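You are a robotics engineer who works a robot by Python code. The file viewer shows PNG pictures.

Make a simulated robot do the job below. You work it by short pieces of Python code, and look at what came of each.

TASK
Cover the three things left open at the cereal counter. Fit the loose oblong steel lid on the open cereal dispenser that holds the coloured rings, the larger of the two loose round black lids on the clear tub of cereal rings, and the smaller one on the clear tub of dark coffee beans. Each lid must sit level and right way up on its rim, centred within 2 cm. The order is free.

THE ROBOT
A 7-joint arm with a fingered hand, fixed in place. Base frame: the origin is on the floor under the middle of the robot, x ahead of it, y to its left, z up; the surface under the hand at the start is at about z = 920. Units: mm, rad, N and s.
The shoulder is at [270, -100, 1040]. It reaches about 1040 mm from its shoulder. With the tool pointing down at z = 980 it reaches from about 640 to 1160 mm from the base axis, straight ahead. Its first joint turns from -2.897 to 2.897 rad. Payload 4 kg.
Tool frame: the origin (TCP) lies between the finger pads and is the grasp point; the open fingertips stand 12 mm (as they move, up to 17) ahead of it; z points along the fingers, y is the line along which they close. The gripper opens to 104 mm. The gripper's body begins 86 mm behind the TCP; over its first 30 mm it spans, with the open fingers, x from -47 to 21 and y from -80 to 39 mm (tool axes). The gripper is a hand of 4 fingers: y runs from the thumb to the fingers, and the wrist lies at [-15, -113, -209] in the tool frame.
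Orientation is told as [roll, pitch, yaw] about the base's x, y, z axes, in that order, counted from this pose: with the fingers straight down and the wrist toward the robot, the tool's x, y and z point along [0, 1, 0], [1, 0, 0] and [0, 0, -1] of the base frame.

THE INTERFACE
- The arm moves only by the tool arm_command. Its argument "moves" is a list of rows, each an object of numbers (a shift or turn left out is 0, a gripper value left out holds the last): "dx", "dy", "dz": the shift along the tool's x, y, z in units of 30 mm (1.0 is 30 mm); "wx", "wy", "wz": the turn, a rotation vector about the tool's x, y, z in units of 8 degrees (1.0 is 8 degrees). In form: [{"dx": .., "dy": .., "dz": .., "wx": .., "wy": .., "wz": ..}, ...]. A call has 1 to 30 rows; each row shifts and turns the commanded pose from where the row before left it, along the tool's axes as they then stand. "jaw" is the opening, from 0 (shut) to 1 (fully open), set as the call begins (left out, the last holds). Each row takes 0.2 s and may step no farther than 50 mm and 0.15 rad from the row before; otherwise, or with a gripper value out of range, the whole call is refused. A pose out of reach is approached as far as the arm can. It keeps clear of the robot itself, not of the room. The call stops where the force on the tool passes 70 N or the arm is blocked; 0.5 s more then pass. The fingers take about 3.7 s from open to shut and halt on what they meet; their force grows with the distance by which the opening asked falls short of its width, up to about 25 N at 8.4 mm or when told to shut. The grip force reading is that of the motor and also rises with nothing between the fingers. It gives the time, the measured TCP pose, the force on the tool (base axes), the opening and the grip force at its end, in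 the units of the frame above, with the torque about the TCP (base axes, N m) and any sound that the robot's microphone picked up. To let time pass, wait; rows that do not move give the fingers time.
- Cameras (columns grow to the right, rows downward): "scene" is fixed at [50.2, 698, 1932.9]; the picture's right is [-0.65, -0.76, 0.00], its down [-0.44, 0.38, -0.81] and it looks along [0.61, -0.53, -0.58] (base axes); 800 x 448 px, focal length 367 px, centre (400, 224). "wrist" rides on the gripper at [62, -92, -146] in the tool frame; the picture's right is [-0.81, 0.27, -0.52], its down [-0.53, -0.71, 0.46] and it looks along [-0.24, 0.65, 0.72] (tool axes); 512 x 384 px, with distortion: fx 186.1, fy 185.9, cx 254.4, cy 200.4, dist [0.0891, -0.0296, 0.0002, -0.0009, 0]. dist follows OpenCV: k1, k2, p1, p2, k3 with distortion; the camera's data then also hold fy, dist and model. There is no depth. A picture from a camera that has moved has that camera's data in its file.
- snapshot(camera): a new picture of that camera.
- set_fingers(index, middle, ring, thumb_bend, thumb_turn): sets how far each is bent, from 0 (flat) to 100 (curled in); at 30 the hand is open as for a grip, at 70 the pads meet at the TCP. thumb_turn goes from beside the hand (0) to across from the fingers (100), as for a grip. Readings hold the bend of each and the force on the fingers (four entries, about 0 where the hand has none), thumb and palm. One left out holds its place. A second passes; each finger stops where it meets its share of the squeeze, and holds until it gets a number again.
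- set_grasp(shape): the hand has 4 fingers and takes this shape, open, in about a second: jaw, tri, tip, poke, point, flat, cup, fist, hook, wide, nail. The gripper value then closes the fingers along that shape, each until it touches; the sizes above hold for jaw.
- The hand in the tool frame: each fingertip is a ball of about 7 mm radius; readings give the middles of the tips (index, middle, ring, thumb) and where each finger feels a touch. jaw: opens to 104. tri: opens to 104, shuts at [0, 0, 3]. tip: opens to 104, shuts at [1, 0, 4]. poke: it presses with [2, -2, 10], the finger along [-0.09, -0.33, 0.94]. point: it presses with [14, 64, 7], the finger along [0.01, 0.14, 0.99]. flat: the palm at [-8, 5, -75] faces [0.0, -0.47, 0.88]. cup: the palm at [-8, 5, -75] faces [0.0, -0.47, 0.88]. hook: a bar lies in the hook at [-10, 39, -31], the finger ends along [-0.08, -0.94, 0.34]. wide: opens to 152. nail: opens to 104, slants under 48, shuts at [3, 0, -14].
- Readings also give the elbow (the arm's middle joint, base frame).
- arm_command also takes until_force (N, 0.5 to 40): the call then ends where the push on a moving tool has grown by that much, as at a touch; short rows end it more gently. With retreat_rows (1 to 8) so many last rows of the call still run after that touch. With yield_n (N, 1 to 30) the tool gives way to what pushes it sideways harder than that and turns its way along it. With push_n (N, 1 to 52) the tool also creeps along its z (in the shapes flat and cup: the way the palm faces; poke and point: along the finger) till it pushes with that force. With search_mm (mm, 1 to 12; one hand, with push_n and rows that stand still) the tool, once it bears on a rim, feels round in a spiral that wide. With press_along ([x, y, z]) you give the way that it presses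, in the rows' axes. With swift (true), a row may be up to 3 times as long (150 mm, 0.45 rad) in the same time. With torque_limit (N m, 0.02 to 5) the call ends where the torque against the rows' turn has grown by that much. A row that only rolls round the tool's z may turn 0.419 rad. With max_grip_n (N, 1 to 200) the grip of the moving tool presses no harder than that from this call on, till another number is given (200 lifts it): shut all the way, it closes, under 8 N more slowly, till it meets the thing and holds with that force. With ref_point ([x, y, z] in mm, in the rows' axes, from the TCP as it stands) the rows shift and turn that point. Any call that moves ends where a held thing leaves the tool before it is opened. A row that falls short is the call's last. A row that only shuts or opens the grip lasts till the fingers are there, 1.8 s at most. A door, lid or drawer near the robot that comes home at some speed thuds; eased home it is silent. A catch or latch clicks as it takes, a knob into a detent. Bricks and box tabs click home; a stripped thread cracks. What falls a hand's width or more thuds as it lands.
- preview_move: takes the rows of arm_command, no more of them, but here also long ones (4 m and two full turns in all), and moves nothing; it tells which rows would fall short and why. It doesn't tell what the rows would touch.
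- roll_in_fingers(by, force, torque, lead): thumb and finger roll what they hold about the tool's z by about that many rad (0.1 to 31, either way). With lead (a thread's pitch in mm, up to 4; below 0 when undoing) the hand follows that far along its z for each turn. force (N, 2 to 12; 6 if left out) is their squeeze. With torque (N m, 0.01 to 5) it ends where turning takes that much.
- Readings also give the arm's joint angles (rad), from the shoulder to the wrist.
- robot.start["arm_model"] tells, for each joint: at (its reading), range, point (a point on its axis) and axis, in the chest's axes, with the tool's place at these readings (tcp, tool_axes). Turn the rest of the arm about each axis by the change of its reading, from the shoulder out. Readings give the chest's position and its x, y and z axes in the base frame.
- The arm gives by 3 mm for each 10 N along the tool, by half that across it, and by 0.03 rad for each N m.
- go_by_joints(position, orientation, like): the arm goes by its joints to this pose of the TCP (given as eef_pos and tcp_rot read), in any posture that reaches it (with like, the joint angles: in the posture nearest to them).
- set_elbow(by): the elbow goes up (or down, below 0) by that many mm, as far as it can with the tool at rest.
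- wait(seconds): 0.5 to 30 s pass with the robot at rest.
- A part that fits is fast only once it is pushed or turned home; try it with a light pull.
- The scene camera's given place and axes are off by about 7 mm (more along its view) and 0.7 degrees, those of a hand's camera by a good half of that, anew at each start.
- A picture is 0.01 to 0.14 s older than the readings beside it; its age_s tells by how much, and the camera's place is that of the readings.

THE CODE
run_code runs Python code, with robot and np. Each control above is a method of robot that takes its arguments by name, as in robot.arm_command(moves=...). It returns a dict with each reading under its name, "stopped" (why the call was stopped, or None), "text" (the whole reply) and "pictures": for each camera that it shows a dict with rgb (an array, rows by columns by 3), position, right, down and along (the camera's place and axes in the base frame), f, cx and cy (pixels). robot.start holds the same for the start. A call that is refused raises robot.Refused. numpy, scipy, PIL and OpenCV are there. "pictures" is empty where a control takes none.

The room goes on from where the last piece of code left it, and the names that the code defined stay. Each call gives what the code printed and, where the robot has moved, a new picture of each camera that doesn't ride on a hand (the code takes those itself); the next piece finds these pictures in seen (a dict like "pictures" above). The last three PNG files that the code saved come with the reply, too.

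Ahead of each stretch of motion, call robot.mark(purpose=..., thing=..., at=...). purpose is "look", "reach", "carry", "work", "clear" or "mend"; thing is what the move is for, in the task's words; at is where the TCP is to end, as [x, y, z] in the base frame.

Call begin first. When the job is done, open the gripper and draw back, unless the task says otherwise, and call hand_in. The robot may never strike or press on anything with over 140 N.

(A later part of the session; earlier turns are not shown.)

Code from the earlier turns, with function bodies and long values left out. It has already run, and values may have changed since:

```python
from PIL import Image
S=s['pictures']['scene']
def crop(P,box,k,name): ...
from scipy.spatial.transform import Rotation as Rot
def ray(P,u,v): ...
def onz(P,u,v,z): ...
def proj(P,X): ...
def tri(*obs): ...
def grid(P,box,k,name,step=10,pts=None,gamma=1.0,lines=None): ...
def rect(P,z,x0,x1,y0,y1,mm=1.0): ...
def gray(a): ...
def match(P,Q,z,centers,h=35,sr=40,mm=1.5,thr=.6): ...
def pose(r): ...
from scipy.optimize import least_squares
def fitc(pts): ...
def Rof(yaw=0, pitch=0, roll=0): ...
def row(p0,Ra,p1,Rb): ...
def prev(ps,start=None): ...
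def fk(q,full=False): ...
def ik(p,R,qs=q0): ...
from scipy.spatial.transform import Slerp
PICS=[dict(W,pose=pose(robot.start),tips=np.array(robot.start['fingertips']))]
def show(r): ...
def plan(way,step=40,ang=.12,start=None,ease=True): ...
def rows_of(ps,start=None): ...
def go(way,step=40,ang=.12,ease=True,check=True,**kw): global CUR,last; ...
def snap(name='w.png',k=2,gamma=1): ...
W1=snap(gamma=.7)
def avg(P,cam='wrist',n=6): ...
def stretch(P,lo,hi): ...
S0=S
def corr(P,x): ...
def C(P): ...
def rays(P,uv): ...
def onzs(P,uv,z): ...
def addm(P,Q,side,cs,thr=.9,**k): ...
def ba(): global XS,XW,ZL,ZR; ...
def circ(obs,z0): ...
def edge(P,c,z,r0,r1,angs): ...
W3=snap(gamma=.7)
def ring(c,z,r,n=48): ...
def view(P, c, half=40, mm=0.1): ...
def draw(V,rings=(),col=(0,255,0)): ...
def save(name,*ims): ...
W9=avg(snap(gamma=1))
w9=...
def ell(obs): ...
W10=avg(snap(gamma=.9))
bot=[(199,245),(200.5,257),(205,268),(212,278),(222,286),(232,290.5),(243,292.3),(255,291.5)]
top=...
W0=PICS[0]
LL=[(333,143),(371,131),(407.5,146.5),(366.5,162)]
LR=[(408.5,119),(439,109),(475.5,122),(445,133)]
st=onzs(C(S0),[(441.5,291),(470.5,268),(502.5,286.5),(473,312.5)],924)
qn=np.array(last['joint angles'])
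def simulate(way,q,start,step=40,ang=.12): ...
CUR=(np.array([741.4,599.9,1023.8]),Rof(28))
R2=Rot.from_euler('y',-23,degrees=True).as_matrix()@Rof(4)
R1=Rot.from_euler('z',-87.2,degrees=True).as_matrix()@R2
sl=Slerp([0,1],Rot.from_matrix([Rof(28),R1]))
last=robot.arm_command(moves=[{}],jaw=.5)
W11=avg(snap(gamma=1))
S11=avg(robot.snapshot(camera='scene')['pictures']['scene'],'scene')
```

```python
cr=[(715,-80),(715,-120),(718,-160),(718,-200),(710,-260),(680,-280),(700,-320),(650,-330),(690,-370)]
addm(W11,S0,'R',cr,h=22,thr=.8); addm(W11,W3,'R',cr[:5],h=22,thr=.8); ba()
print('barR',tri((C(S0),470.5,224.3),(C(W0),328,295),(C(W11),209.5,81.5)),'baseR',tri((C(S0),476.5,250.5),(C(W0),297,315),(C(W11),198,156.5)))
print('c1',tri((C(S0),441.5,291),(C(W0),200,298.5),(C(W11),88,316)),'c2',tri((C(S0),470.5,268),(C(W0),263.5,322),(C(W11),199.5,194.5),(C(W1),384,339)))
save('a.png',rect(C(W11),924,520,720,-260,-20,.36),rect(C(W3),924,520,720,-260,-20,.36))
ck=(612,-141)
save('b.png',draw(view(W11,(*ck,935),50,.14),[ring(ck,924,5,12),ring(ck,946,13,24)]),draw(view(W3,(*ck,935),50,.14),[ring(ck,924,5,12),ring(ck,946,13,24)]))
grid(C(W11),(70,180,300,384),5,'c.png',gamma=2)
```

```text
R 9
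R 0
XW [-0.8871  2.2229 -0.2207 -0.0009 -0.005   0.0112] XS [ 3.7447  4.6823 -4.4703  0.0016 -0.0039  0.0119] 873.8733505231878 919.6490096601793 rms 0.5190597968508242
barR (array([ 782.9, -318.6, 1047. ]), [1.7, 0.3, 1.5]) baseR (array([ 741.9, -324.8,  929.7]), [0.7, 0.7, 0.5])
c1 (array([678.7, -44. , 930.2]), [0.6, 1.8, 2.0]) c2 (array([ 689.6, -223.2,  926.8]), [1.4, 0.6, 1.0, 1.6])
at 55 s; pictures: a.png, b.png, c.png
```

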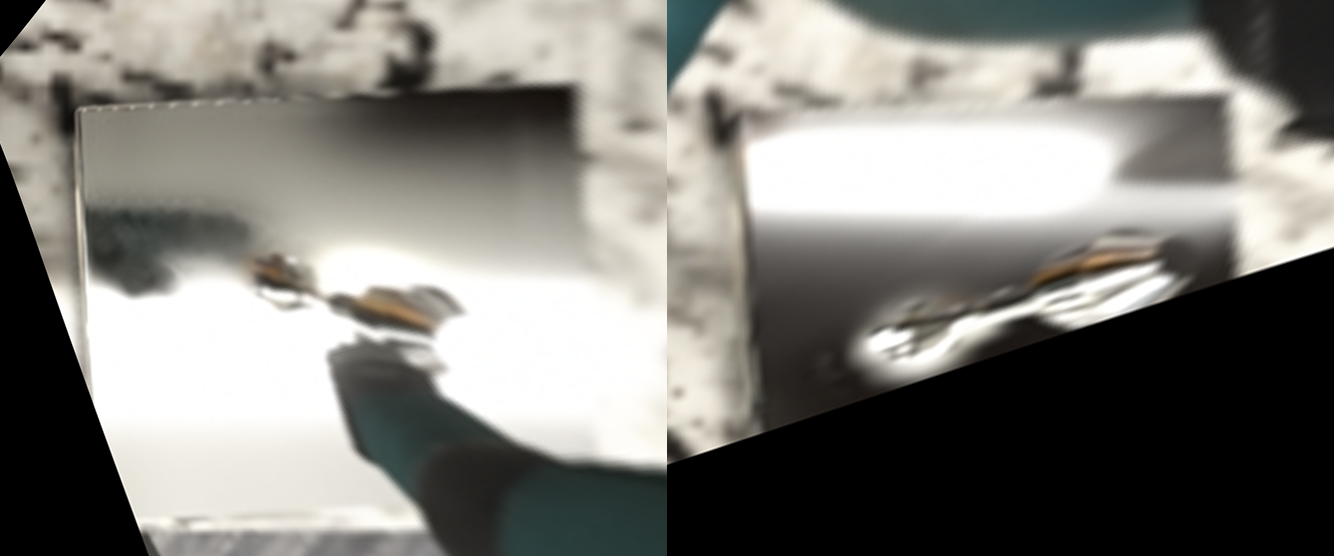

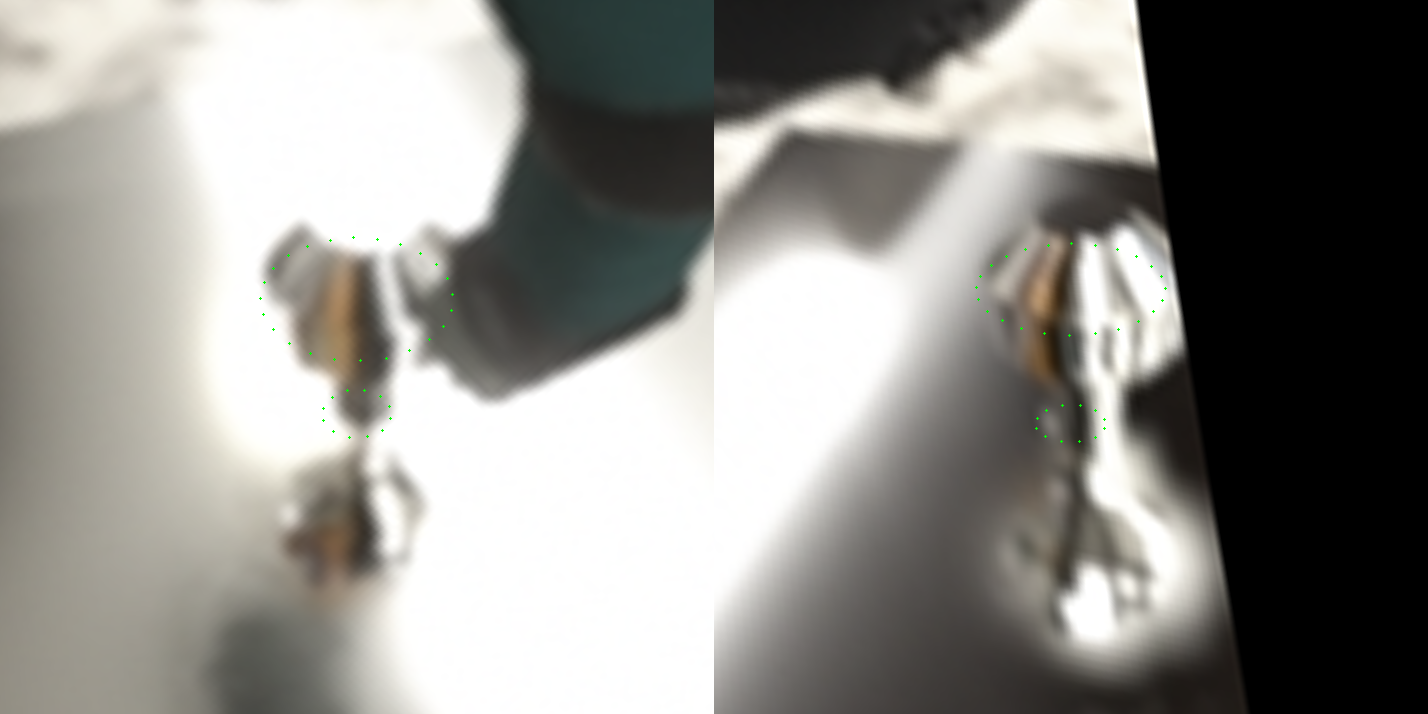

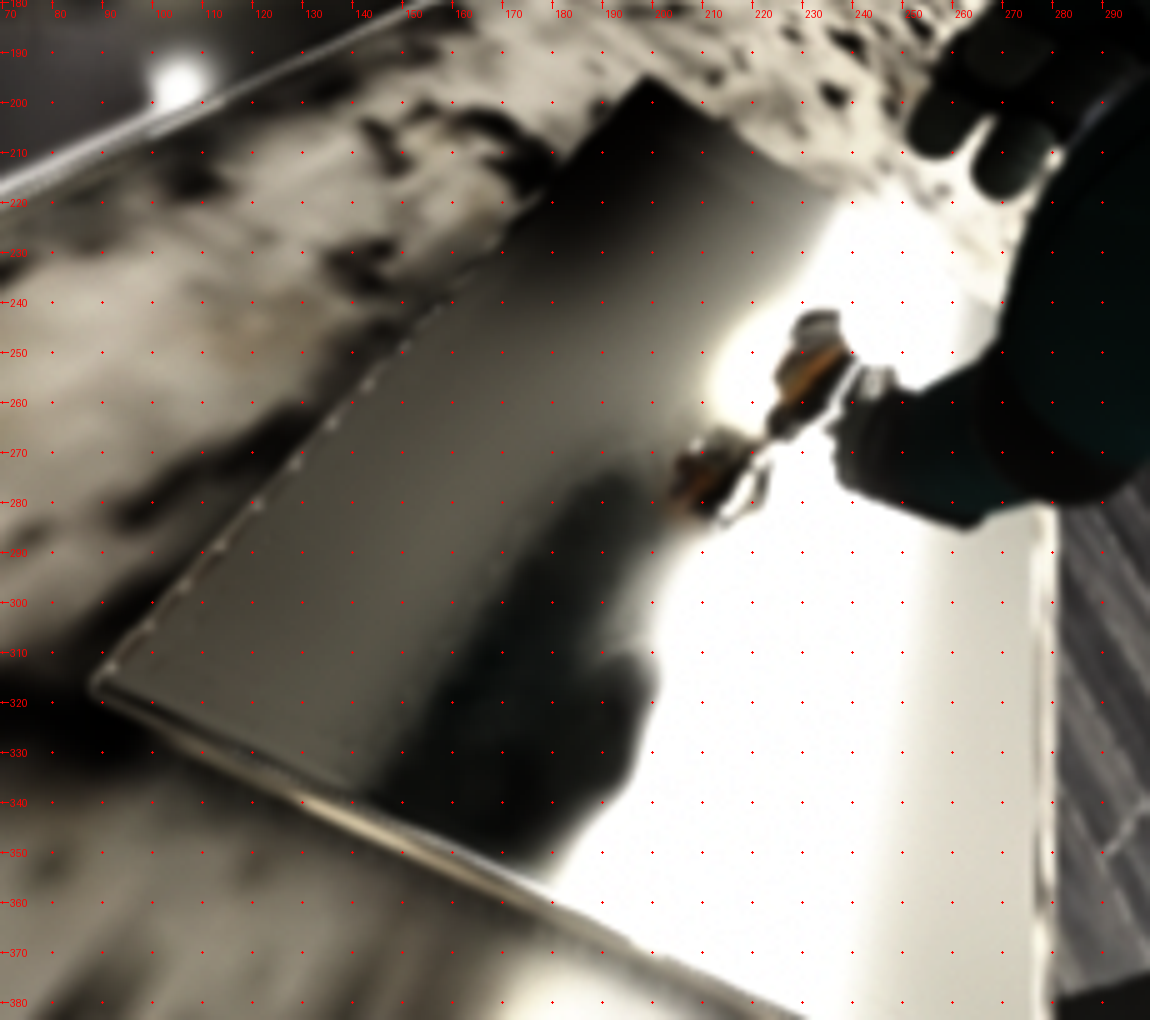

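```python
CUR=(np.array([612.4,-134.7,989.8]),R1)
robot.mark(purpose='reach',thing='oblong steel lid',at=[611,-139.5,948.5])
go([((611,-139.5,948.3),R1)],step=4.5,ease=False,until_force=4,jaw=.37)
if not last['stopped']:
    last=robot.arm_command(moves=[{}],jaw=0,max_grip_n=14); show(last)
W12=avg(snap(gamma=1.3))
```

```text
{'stopped': None, 't': 57.6, 'eef_pos': [611.7, -138.3, 947.9], 'tcp_rot': [-0.029, -0.401, -1.444], 'contact_force': [-0.5, -0.6, 1.5], 'wrist_torque': [0.0, 0.01, 0.01], 'finger_gap': 38.5, 'finger_force': 0.0, 'bend': [55.0, 56.0, 95.0, 55.0, 100.0], 'finger forces': [0.0, 0.0, 0.0, 0.0, 0.8, 0.0], 'fingertips': [[7.7, 26.1, 4.3], [-8.9, 25.8, 3.0], [-24.3, -6.5, -55.3], [-0.5, -26.3, 2.5]], 'joint angles': [-0.14, 0.316, 0.335, 2.463, -1.101, 1.295, 2.78], 'elbow': [434.6, -66.5, 1433.3]}
{'touch': [None, None, None, [3.5, -28.7, 11.6]], "joints allow a turn about the tool's z of": [2.967, -0.349]}
rows 10 err [ 0.7  1.2 -0.4] [-0.03 -0.04  0.13]
{'stopped': None, 't': 59.3, 'eef_pos': [611.8, -138.1, 947.4], 'tcp_rot': [-0.029, -0.401, -1.444], 'contact_force': [0.6, -0.5, 0.6], 'wrist_torque': [-0.04, 0.0, 0.0], 'finger_gap': 23.9, 'finger_force': 9.8, 'bend': [64.0, 61.0, 99.0, 61.0, 100.0], 'finger forces': [3.7, 3.2, 0.1, 0.0, 7.1, 0.0], 'fingertips': [[9.1, 15.1, 2.9], [-8.9, 18.9, 3.3], [-24.8, -7.0, -61.2], [0.2, -18.7, 2.2]], 'joint angles': [-0.141, 0.318, 0.335, 2.463, -1.103, 1.297, 2.782], 'elbow': [437.7, -58.1, 1431.4]}
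{'mean force': [0.23, -0.24, 0.19], 'touch': [[6.1, 11.9, 1.1], [-6.0, 15.6, 0.6], None, [-1.2, -13.3, -0.8]], "joints allow a turn about the tool's z of": [2.967, -0.349]}
at 59 s; pictures: scene, w.png
```

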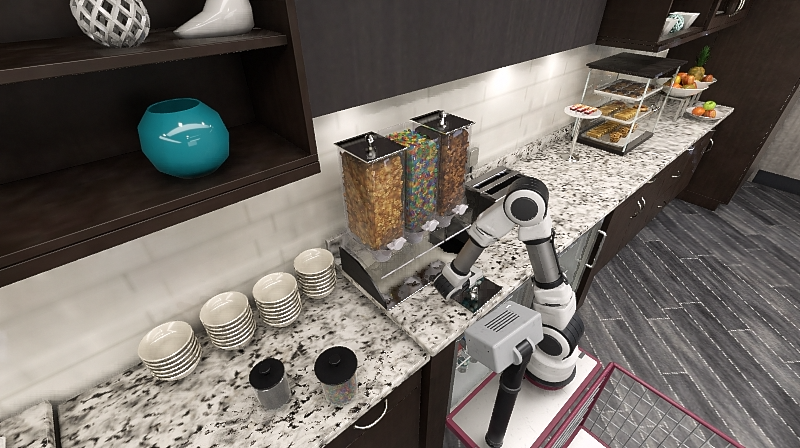

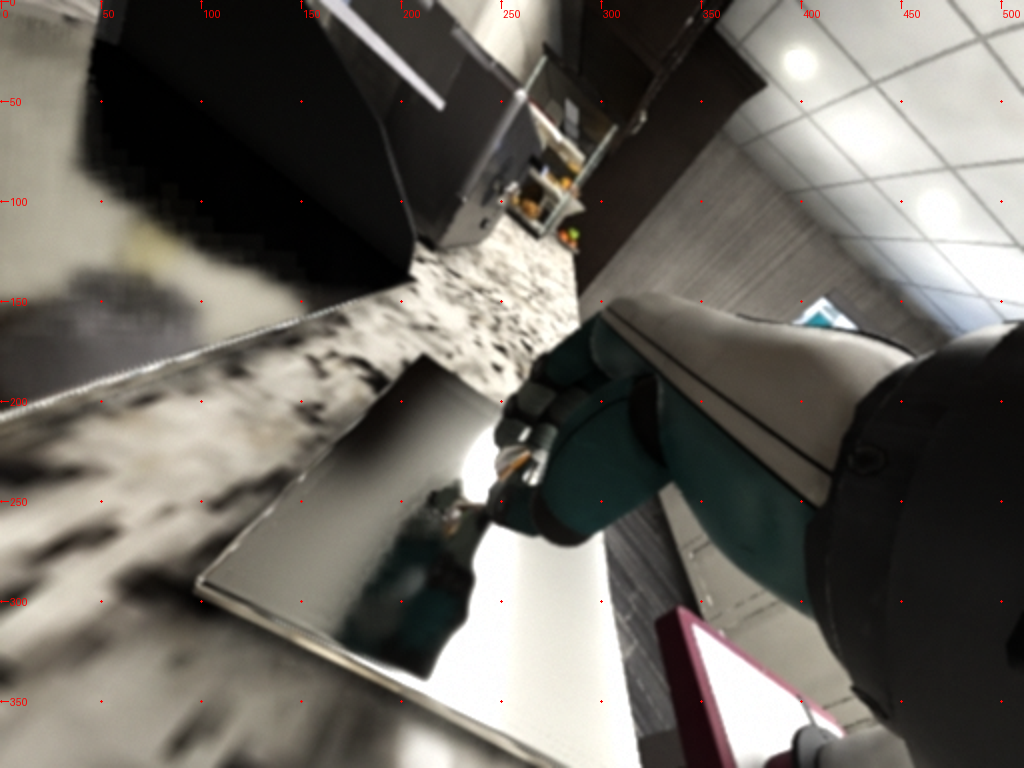

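```python
robot.mark(purpose='carry',thing='oblong steel lid',at=[913,-86,1493])
go([((611,-138,1010),R1)],step=10)
W13=avg(snap(gamma=1.3))
grid(C(W12),(80,160,330,384),4,'a.png',gamma=1.6); a=np.array(Image.open('a.png'))
grid(C(W13),(80,160,330,384),4,'b.png',gamma=1.6)
R2=Rot.from_euler('z',87.5,degrees=True).as_matrix()@R1
sl=Slerp([0,1],Rot.from_matrix([R1,R2]))
way=[((618,-125,1200),sl(.3).as_matrix()),((660,-100,1420),sl(.85).as_matrix()),((705,-86,1525),R2)]
Q=simulate(way,np.array(last['joint angles']),CUR)
for q in Q: print(q,fk(q,True)[2][3].round())
```

```text
{'stopped': None, 't': 61.6, 'eef_pos': [611.5, -138.6, 1008.6], 'tcp_rot': [-0.029, -0.401, -1.444], 'contact_force': [1.2, -0.6, -1.6], 'wrist_torque': [0.02, -0.02, -0.02], 'finger_gap': 20.1, 'finger_force': 14.2, 'bend': [66.0, 62.0, 100.0, 62.0, 100.0], 'finger forces': [5.2, 5.9, 0.0, 0.0, 11.2, 0.1], 'fingertips': [[8.9, 13.0, 3.9], [-9.3, 18.5, 3.0], [-25.4, -4.9, -66.1], [0.9, -15.5, 1.4]], 'joint angles': [-0.129, 0.157, 0.34, 2.417, -1.026, 1.354, 2.585], 'elbow': [370.5, -75.0, 1453.9]}
{'touch': [[5.6, 9.9, 1.7], [-8.4, 14.3, -0.4], None, [-0.3, -11.7, -0.4]], "joints allow a turn about the tool's z of": [0.698, -0.524]}
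rows 9 err [ 0.5 -0.6 -1.4] [-0.03 -0.04  0.13]
[-0.129  0.157  0.34   2.417 -1.026  1.354  2.585] [ 371.  -74. 1453.]
[-0.13  0.03  0.34  2.41 -1.04  1.34  2.42] [ 318.  -81. 1463.]
[-0.13 -0.08  0.33  2.39 -1.05  1.32  2.26] [ 272.  -87. 1466.]
[-0.14 -0.18  0.31  2.36 -1.05  1.29  2.09] [ 230.  -94. 1464.]
[-0.15 -0.27  0.28  2.32 -1.05  1.26  1.93] [ 193. -101. 1459.]
[-0.17 -0.34  0.24  2.27 -1.04  1.22  1.78] [ 165. -109. 1453.]
[-0.2  -0.4   0.19  2.23 -1.03  1.16  1.62] [ 142. -119. 1446.]
[-0.24 -0.44  0.13  2.18 -1.01  1.09  1.46] [ 128. -130. 1441.]
[-0.29 -0.47  0.07  2.12 -0.97  1.04  1.3 ] [ 119. -143. 1436.]
[-0.35 -0.49 -0.    2.05 -0.93  0.99  1.14] [ 116. -157. 1433.]
[-0.43 -0.5  -0.08  1.98 -0.86  0.96  0.98] [ 119. -174. 1431.]
[-0.52 -0.5  -0.16  1.89 -0.79  0.94  0.81] [ 127. -190. 1431.]
[-0.62 -0.49 -0.25  1.79 -0.71  0.94  0.64] [ 141. -205. 1432.]
[-0.7  -0.45 -0.32  1.66 -0.64  0.97  0.51] [ 163. -207. 1438.]
[-0.8  -0.39 -0.41  1.5  -0.54  1.01  0.36] [ 193. -203. 1446.]
[-0.9  -0.32 -0.53  1.32 -0.42  1.07  0.21] [ 223. -192. 1453.]
at 62 s; pictures: scene, w.png, a.png, b.png
```

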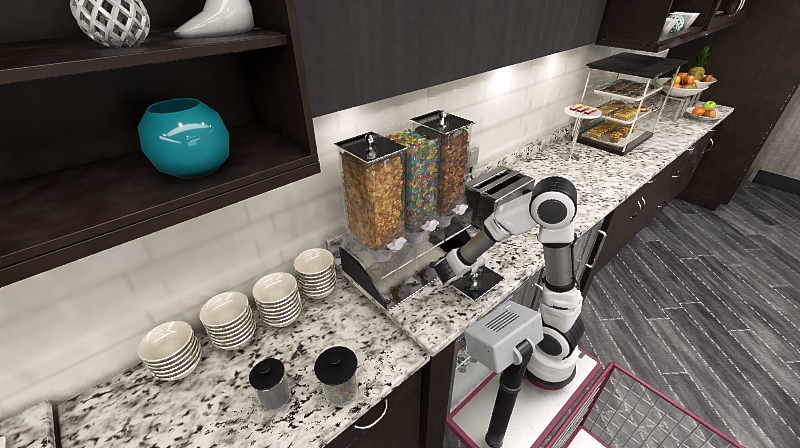

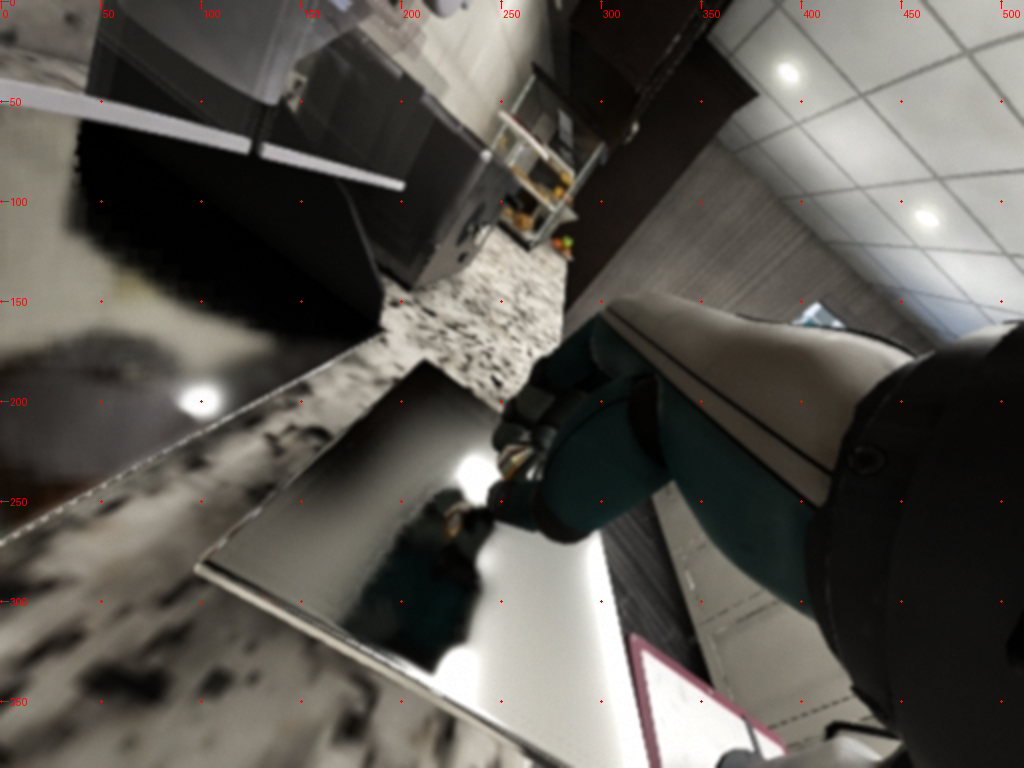

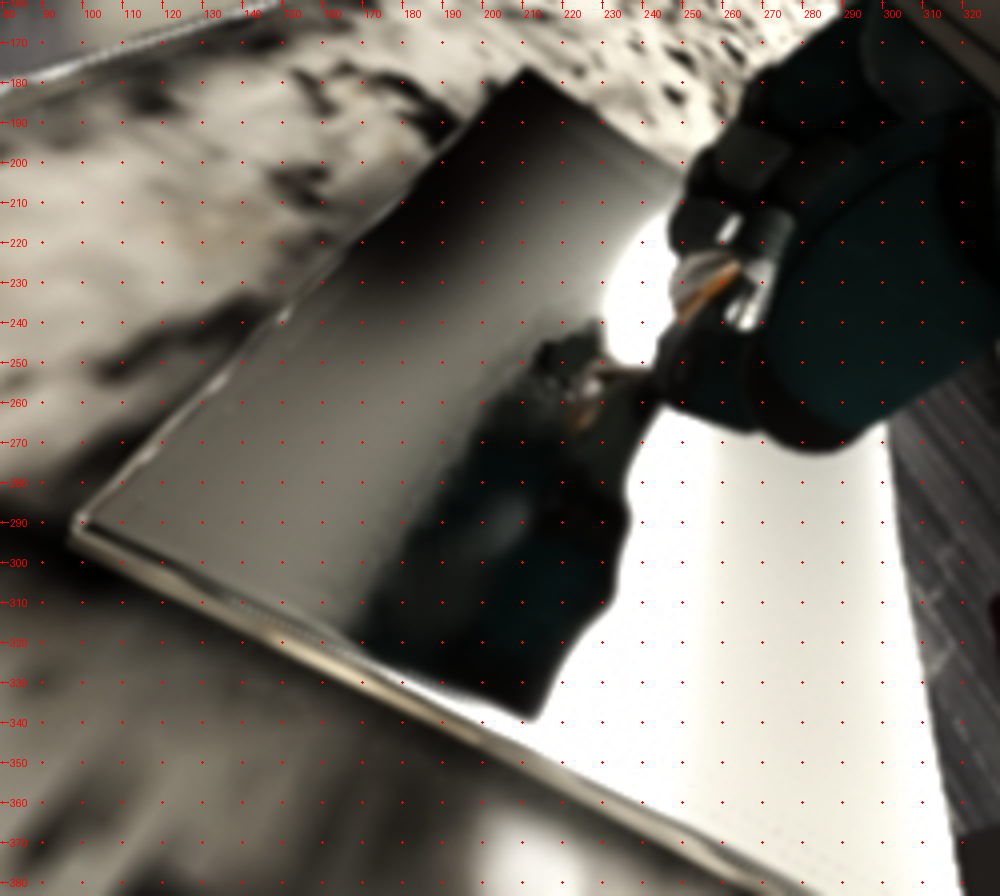

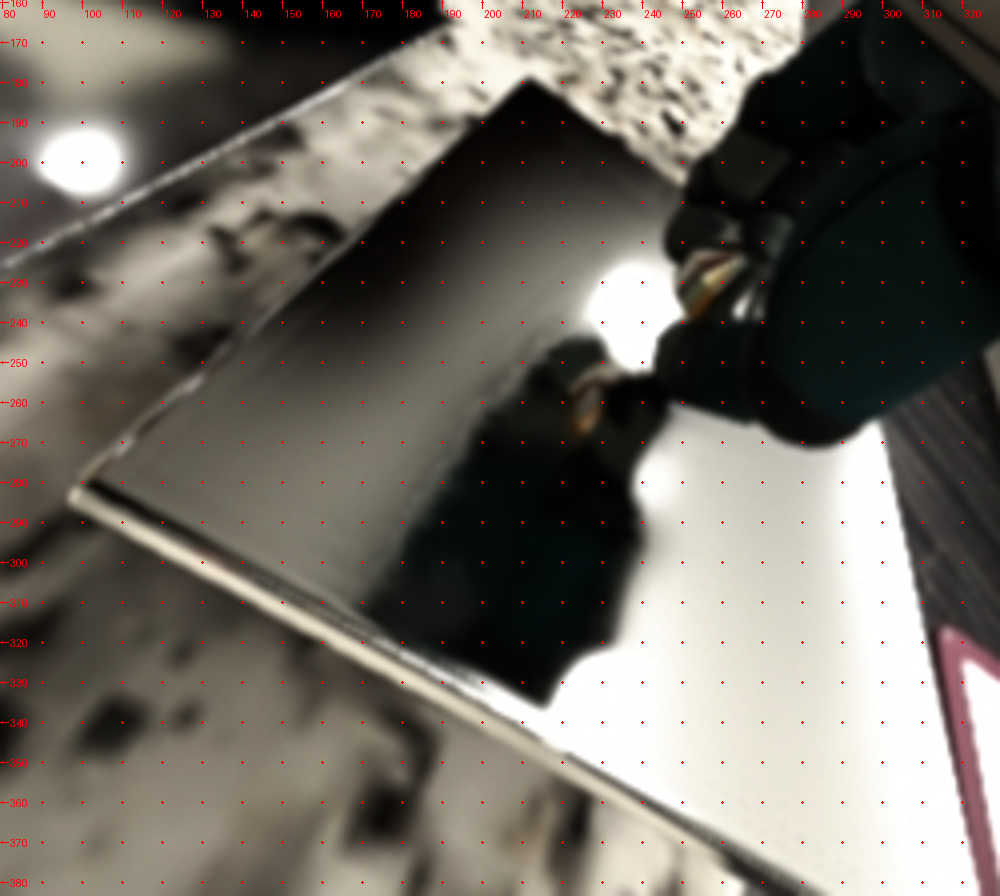

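```python
go([((618,-125,1200),sl(.3).as_matrix()),((660,-100,1420),sl(.85).as_matrix()),((705,-86,1530),R2)],step=28,ang=.09)
W14=avg(snap(gamma=1.0)); S14=avg(robot.snapshot(camera='scene')['pictures']['scene'],'scene')
grid(C(S14),(325,95,505,185),8,'a.png')
```

```text
{'stopped': None, 't': 66.7, 'eef_pos': [704.7, -87.7, 1530.7], 'tcp_rot': [-0.029, -0.408, 0.08], 'contact_force': [-0.1, -0.7, -1.8], 'wrist_torque': [-0.02, -0.05, -0.01], 'finger_gap': 19.0, 'finger_force': 14.4, 'bend': [65.0, 62.0, 100.0, 62.0, 100.0], 'finger forces': [5.4, 6.7, 0.0, 0.1, 12.0, 0.1], 'fingertips': [[8.0, 12.8, 4.1], [-9.3, 18.5, 3.0], [-25.4, -4.9, -66.1], [0.9, -16.4, 2.3]], 'joint angles': [-0.82, -0.302, -0.497, 1.3, -0.368, 1.065, 0.171], 'elbow': [222.6, -180.0, 1454.9]}
{'touch': [[5.8, 11.3, 0.3], [-8.7, 13.8, 1.8], None, [-0.1, -12.2, -0.9]], "joints allow a turn about the tool's z of": [1.745, -1.571]}
rows 23 err [-0.3 -1.7  0.7] [ 0.07 -0.43 -0.05]
at 67 s; pictures: scene, w.png, a.png
```

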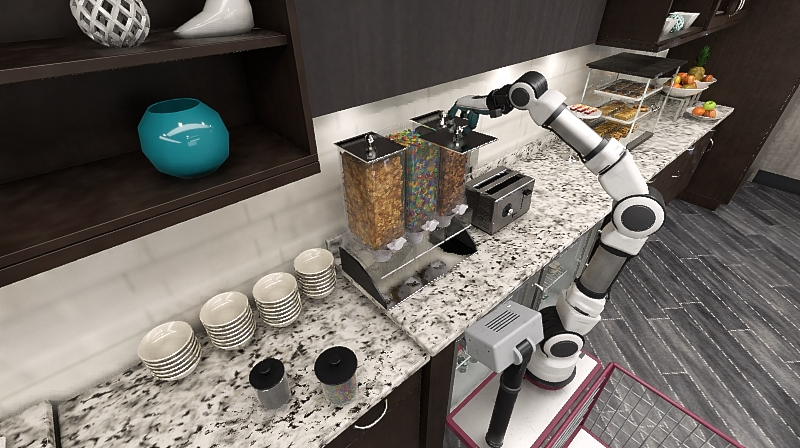

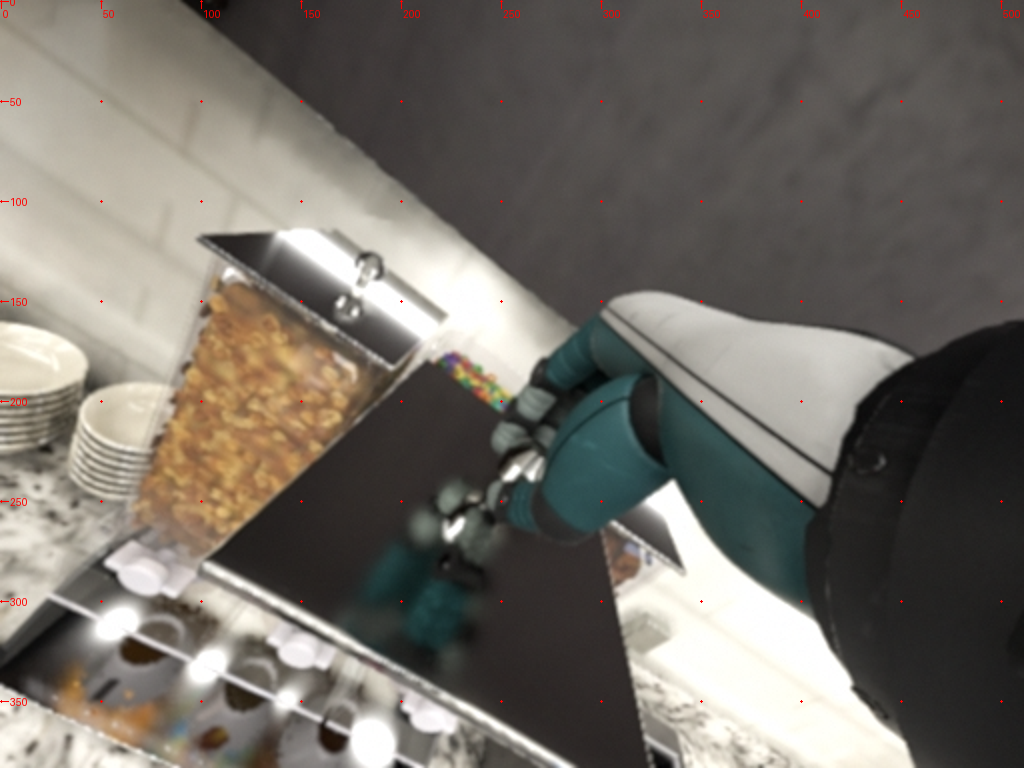

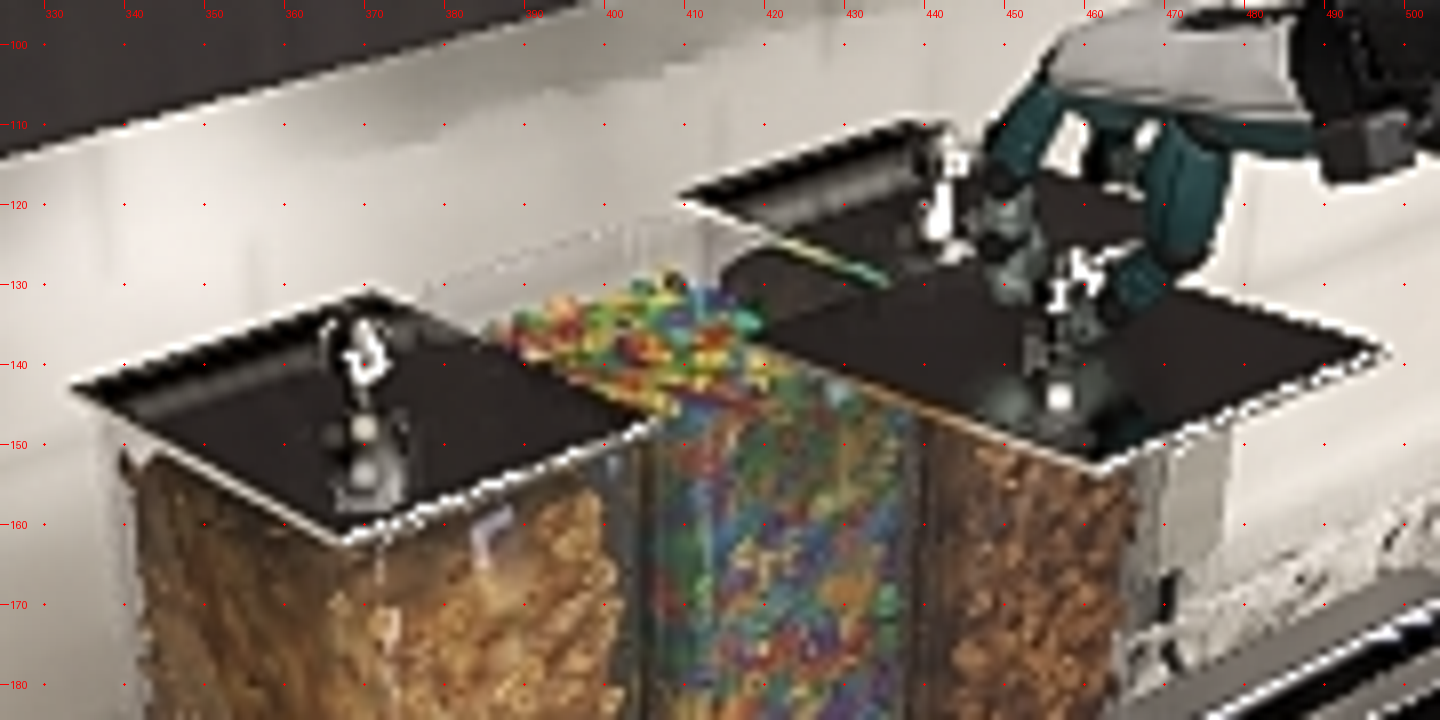

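```python
grid(C(W14),(85,100,265,220),7,'a.png')
grid(C(W14),(85,165,355,384),5,'b.png',gamma=.8)
```

```text
at 67 s; pictures: a.png, b.png
```

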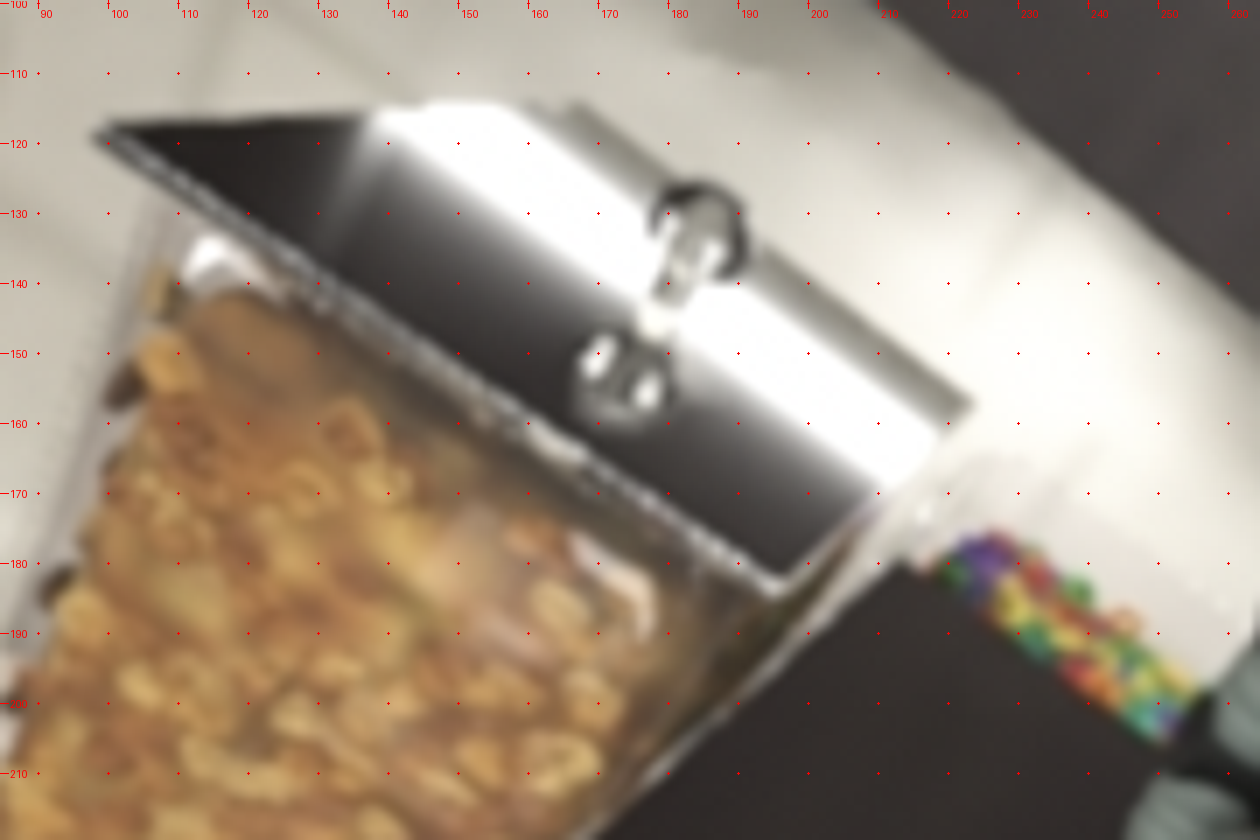

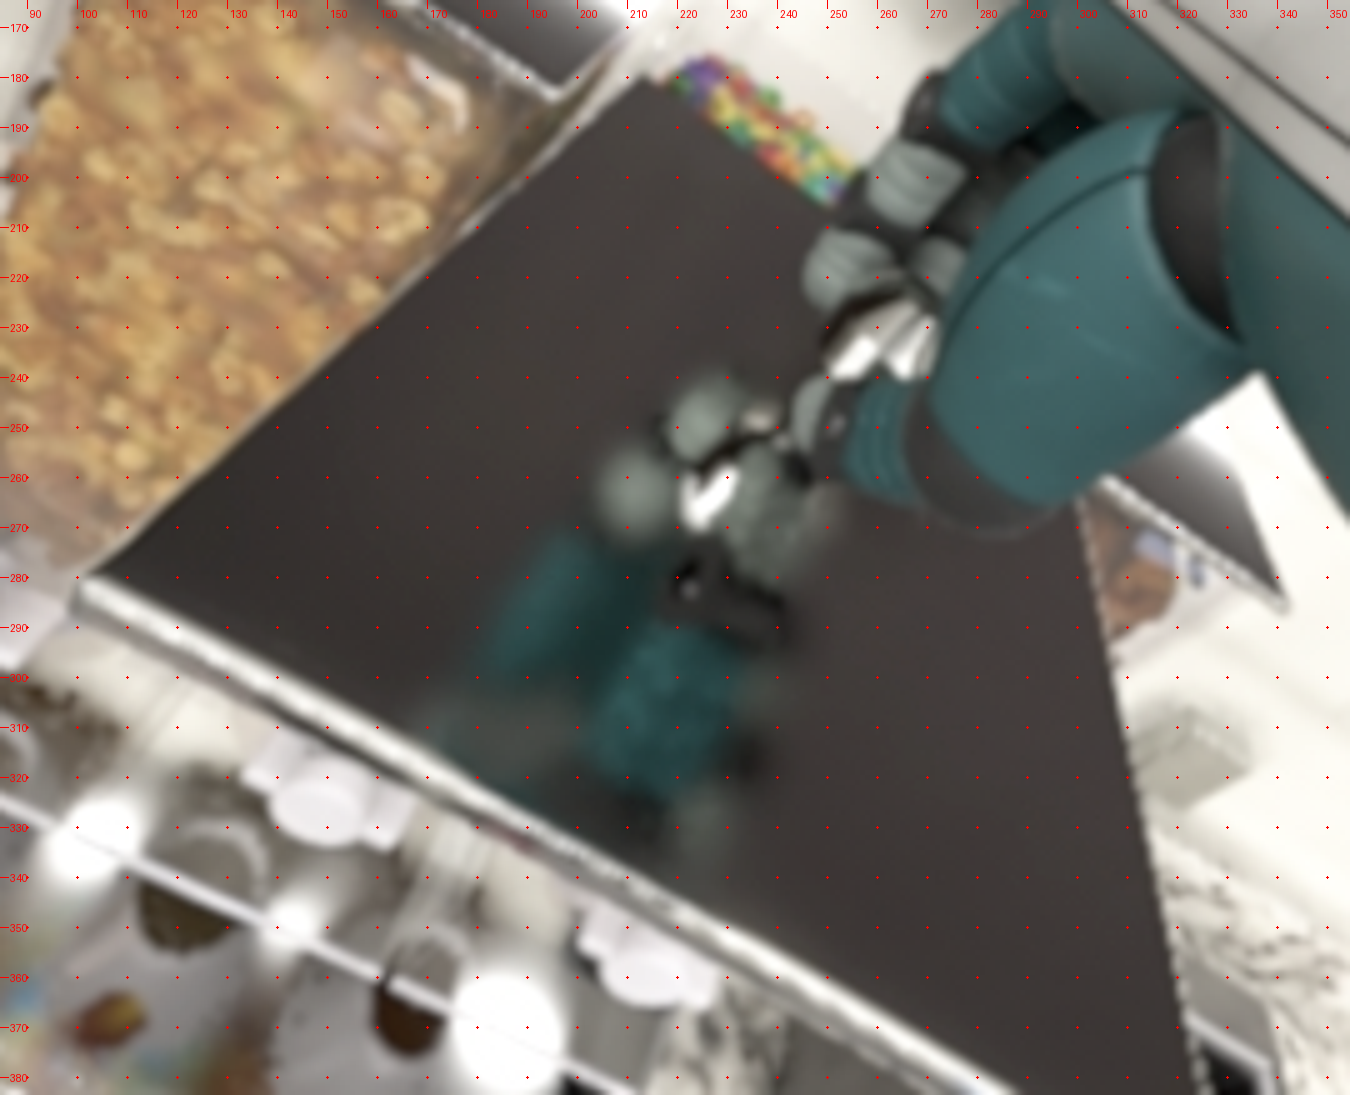

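```python
wl=[(166.5,113.5),(223.5,157),(196,183.5),(98.5,117.5)]
sL=[(333,142.7),(371,130.7),(407.5,146.3),(366.5,161.7)]
for a,b in zip(wl,sL): print(tri((C(W14),*a),(C(S14),*b)))
print('right near',tri((C(W14),342,285),(C(S0),475.5,122)))
print('knob',tri((C(W14),184.5,132.5),(C(S14),368.7,138)))
for u,v in [(230,114),(140,50),(280,162)]:
    o,d=ray(C(W14),u,v); o2,d2=ray(C(S0),315,117); _,d3=ray(C(S0),595,43); n=np.cross(d2,d3); print('panel',(o+d*((o2-o)@n)/(d@n)).round())
def lidfit(obs,c0,L=179,Wd=150,free=False):
    # obs: (P, edge name, pts); edges: far(+x), near(-x), left(+y), right(-y)
    def cor(q):
        l,w=(q[6],q[7]) if free else (L,Wd)
        return np.array([[l/2,w/2,0],[l/2,-w/2,0],[-l/2,-w/2,0],[-l/2,w/2,0]])@Rot.from_euler('xyz',q[3:6],degrees=True).as_matrix().T+q[:3]
    E=dict(far=(0,1),right=(1,2),near=(2,3),left=(3,0))
    def f(q):
        K=cor(q);o=[]
        for P,e,uv in obs:
            P=C(P);n=np.cross(K[E[e][0]]-P['position'],K[E[e][1]]-P['position']);n/=np.linalg.norm(n)
            d=rays(P,uv);d/=np.linalg.norm(d,axis=1)[:,None];o.append(d@n*P['f'])
        return np.concatenate(o)
    r=least_squares(f,np.r_[c0,L,Wd] if free else c0,loss='soft_l1'); print('lid',r.x.round(1),'rms',r.fun.std().round(2)); return r.x,cor(r.x)
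eW=dict(far=[(213.5,179.5),(230,191.5),(250,206)],left=[(213.5,179.5),(180,209.5),(140,246),(103,279)],near=[(103,279),(160,309),(220,343),(285,381)],right=[(300,267),(309,310),(316,345),(323,380)])
eS=dict(left=[(418.5,137),(461.5,152.3)],near=[(461.5,152.3),(498,137.7)],right=[(498,137.7),(473,130)],far=[(418.5,137)])
oW=[(W14,k,v) for k,v in eW.items()]; oS=[(S14,k,v) for k,v in eS.items()]
c0=[705,-87,1508,0,0,0]
lidfit(oW,c0); lidfit(oW+oS,c0); lidfit(oW+oS,c0,free=True)
e12=dict(far=[(211.5,175.5),(230,188.5),(249,202)],left=[(211.5,175.5),(180,208),(150,239),(101,288.5)],near=[(101,288.5),(160,317.5),(210,346),(277,382)],right=[(301,267),(305,305),(311,345),(319,380)])
x12,_=lidfit([(W12,k,v) for k,v in e12.items()],[611,-141,925,0,0,-87])
```

```text
(array([ 998.9,  150.8, 1472.2]), [0.7, 0.7])
(array([ 999.6,    1. , 1470.9]), [1.0, 1.0])
(array([ 818.7,   -0.6, 1472.9]), [1.1, 1.1])
(array([ 824.3,  151. , 1469.6]), [0.9, 0.9])
right near (array([ 793.9, -288.8, 1484.7]), [0.1, 0.1])
knob (array([ 911.9,   75.4, 1493.4]), [0.2, 0.2])
panel [1036.   45. 1552.]
panel [1127.  314. 1518.]
panel [1103. -132. 1525.]
lid [ 705.7  -91.2 1509.9   -0.2    3.1   -1.8] rms 0.19
lid [ 704.9  -91.3 1510.5    0.3    3.4   -1.6] rms 0.43
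lid [ 702.   -88.9 1513.5   -0.6    3.6   -1.9  176.3  144.1] rms 0.22
lid [ 608.7 -140.3  927.6    0.7    0.6  -87.3] rms 0.58
at 67 s; pictures: none, as the robot has not moved
```

```python
print(onzs(C(S0),LR,1471.5).round(1), onzs(C(W14),[(342,285)],1471.5))
R3=Rot.from_euler('zy',[1.7,-2.8],degrees=True).as_matrix()@R2
robot.mark(purpose='carry',thing='oblong steel lid',at=[909,-80,1492])
go([((865,-80,1527),R3),((909,-79.3,1510),R3)],step=18)
W15=avg(snap(gamma=1.0)); S15=avg(robot.snapshot(camera='scene')['pictures']['scene'],'scene')
grid(C(S15),(325,90,485,175),9,'a.png')
grid(C(W15),(60,130,380,384),4,'b.png',gamma=.9)
```

```text
[[ 998.1 -166.8 1471.5]
 [ 999.6 -325.2 1471.5]
 [ 816.  -317.9 1471.5]
 [ 818.9 -166.1 1471.5]] [[ 816.48882047 -313.14860779 1471.5       ]]
{'stopped': None, 't': 70.6, 'eef_pos': [908.2, -79.1, 1510.7], 'tcp_rot': [-0.035, -0.45, 0.114], 'contact_force': [-0.1, -0.3, -2.2], 'wrist_torque': [0.03, 0.02, -0.01], 'finger_gap': 19.6, 'finger_force': 13.8, 'bend': [66.0, 63.0, 100.0, 62.0, 100.0], 'finger forces': [5.3, 7.7, 0.1, 0.0, 12.6, 0.0], 'fingertips': [[8.0, 12.4, 3.7], [-8.6, 16.6, 2.0], [-25.4, -4.9, -66.1], [0.9, -16.4, 2.3]], 'joint angles': [-0.574, 0.281, -0.93, 0.899, 0.569, 1.002, -0.347], 'elbow': [405.0, -49.9, 1441.7]}
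{'touch': [[4.5, 10.6, 0.4], [-7.3, 13.9, 0.2], None, [-0.1, -13.1, -0.8]], "joints allow a turn about the tool's z of": [1.047, -0.698]}
rows 14 err [-0.8  0.2  0.7] [ 0.04 -0.06  0.06]
at 71 s; pictures: scene, w.png, a.png, b.png
```

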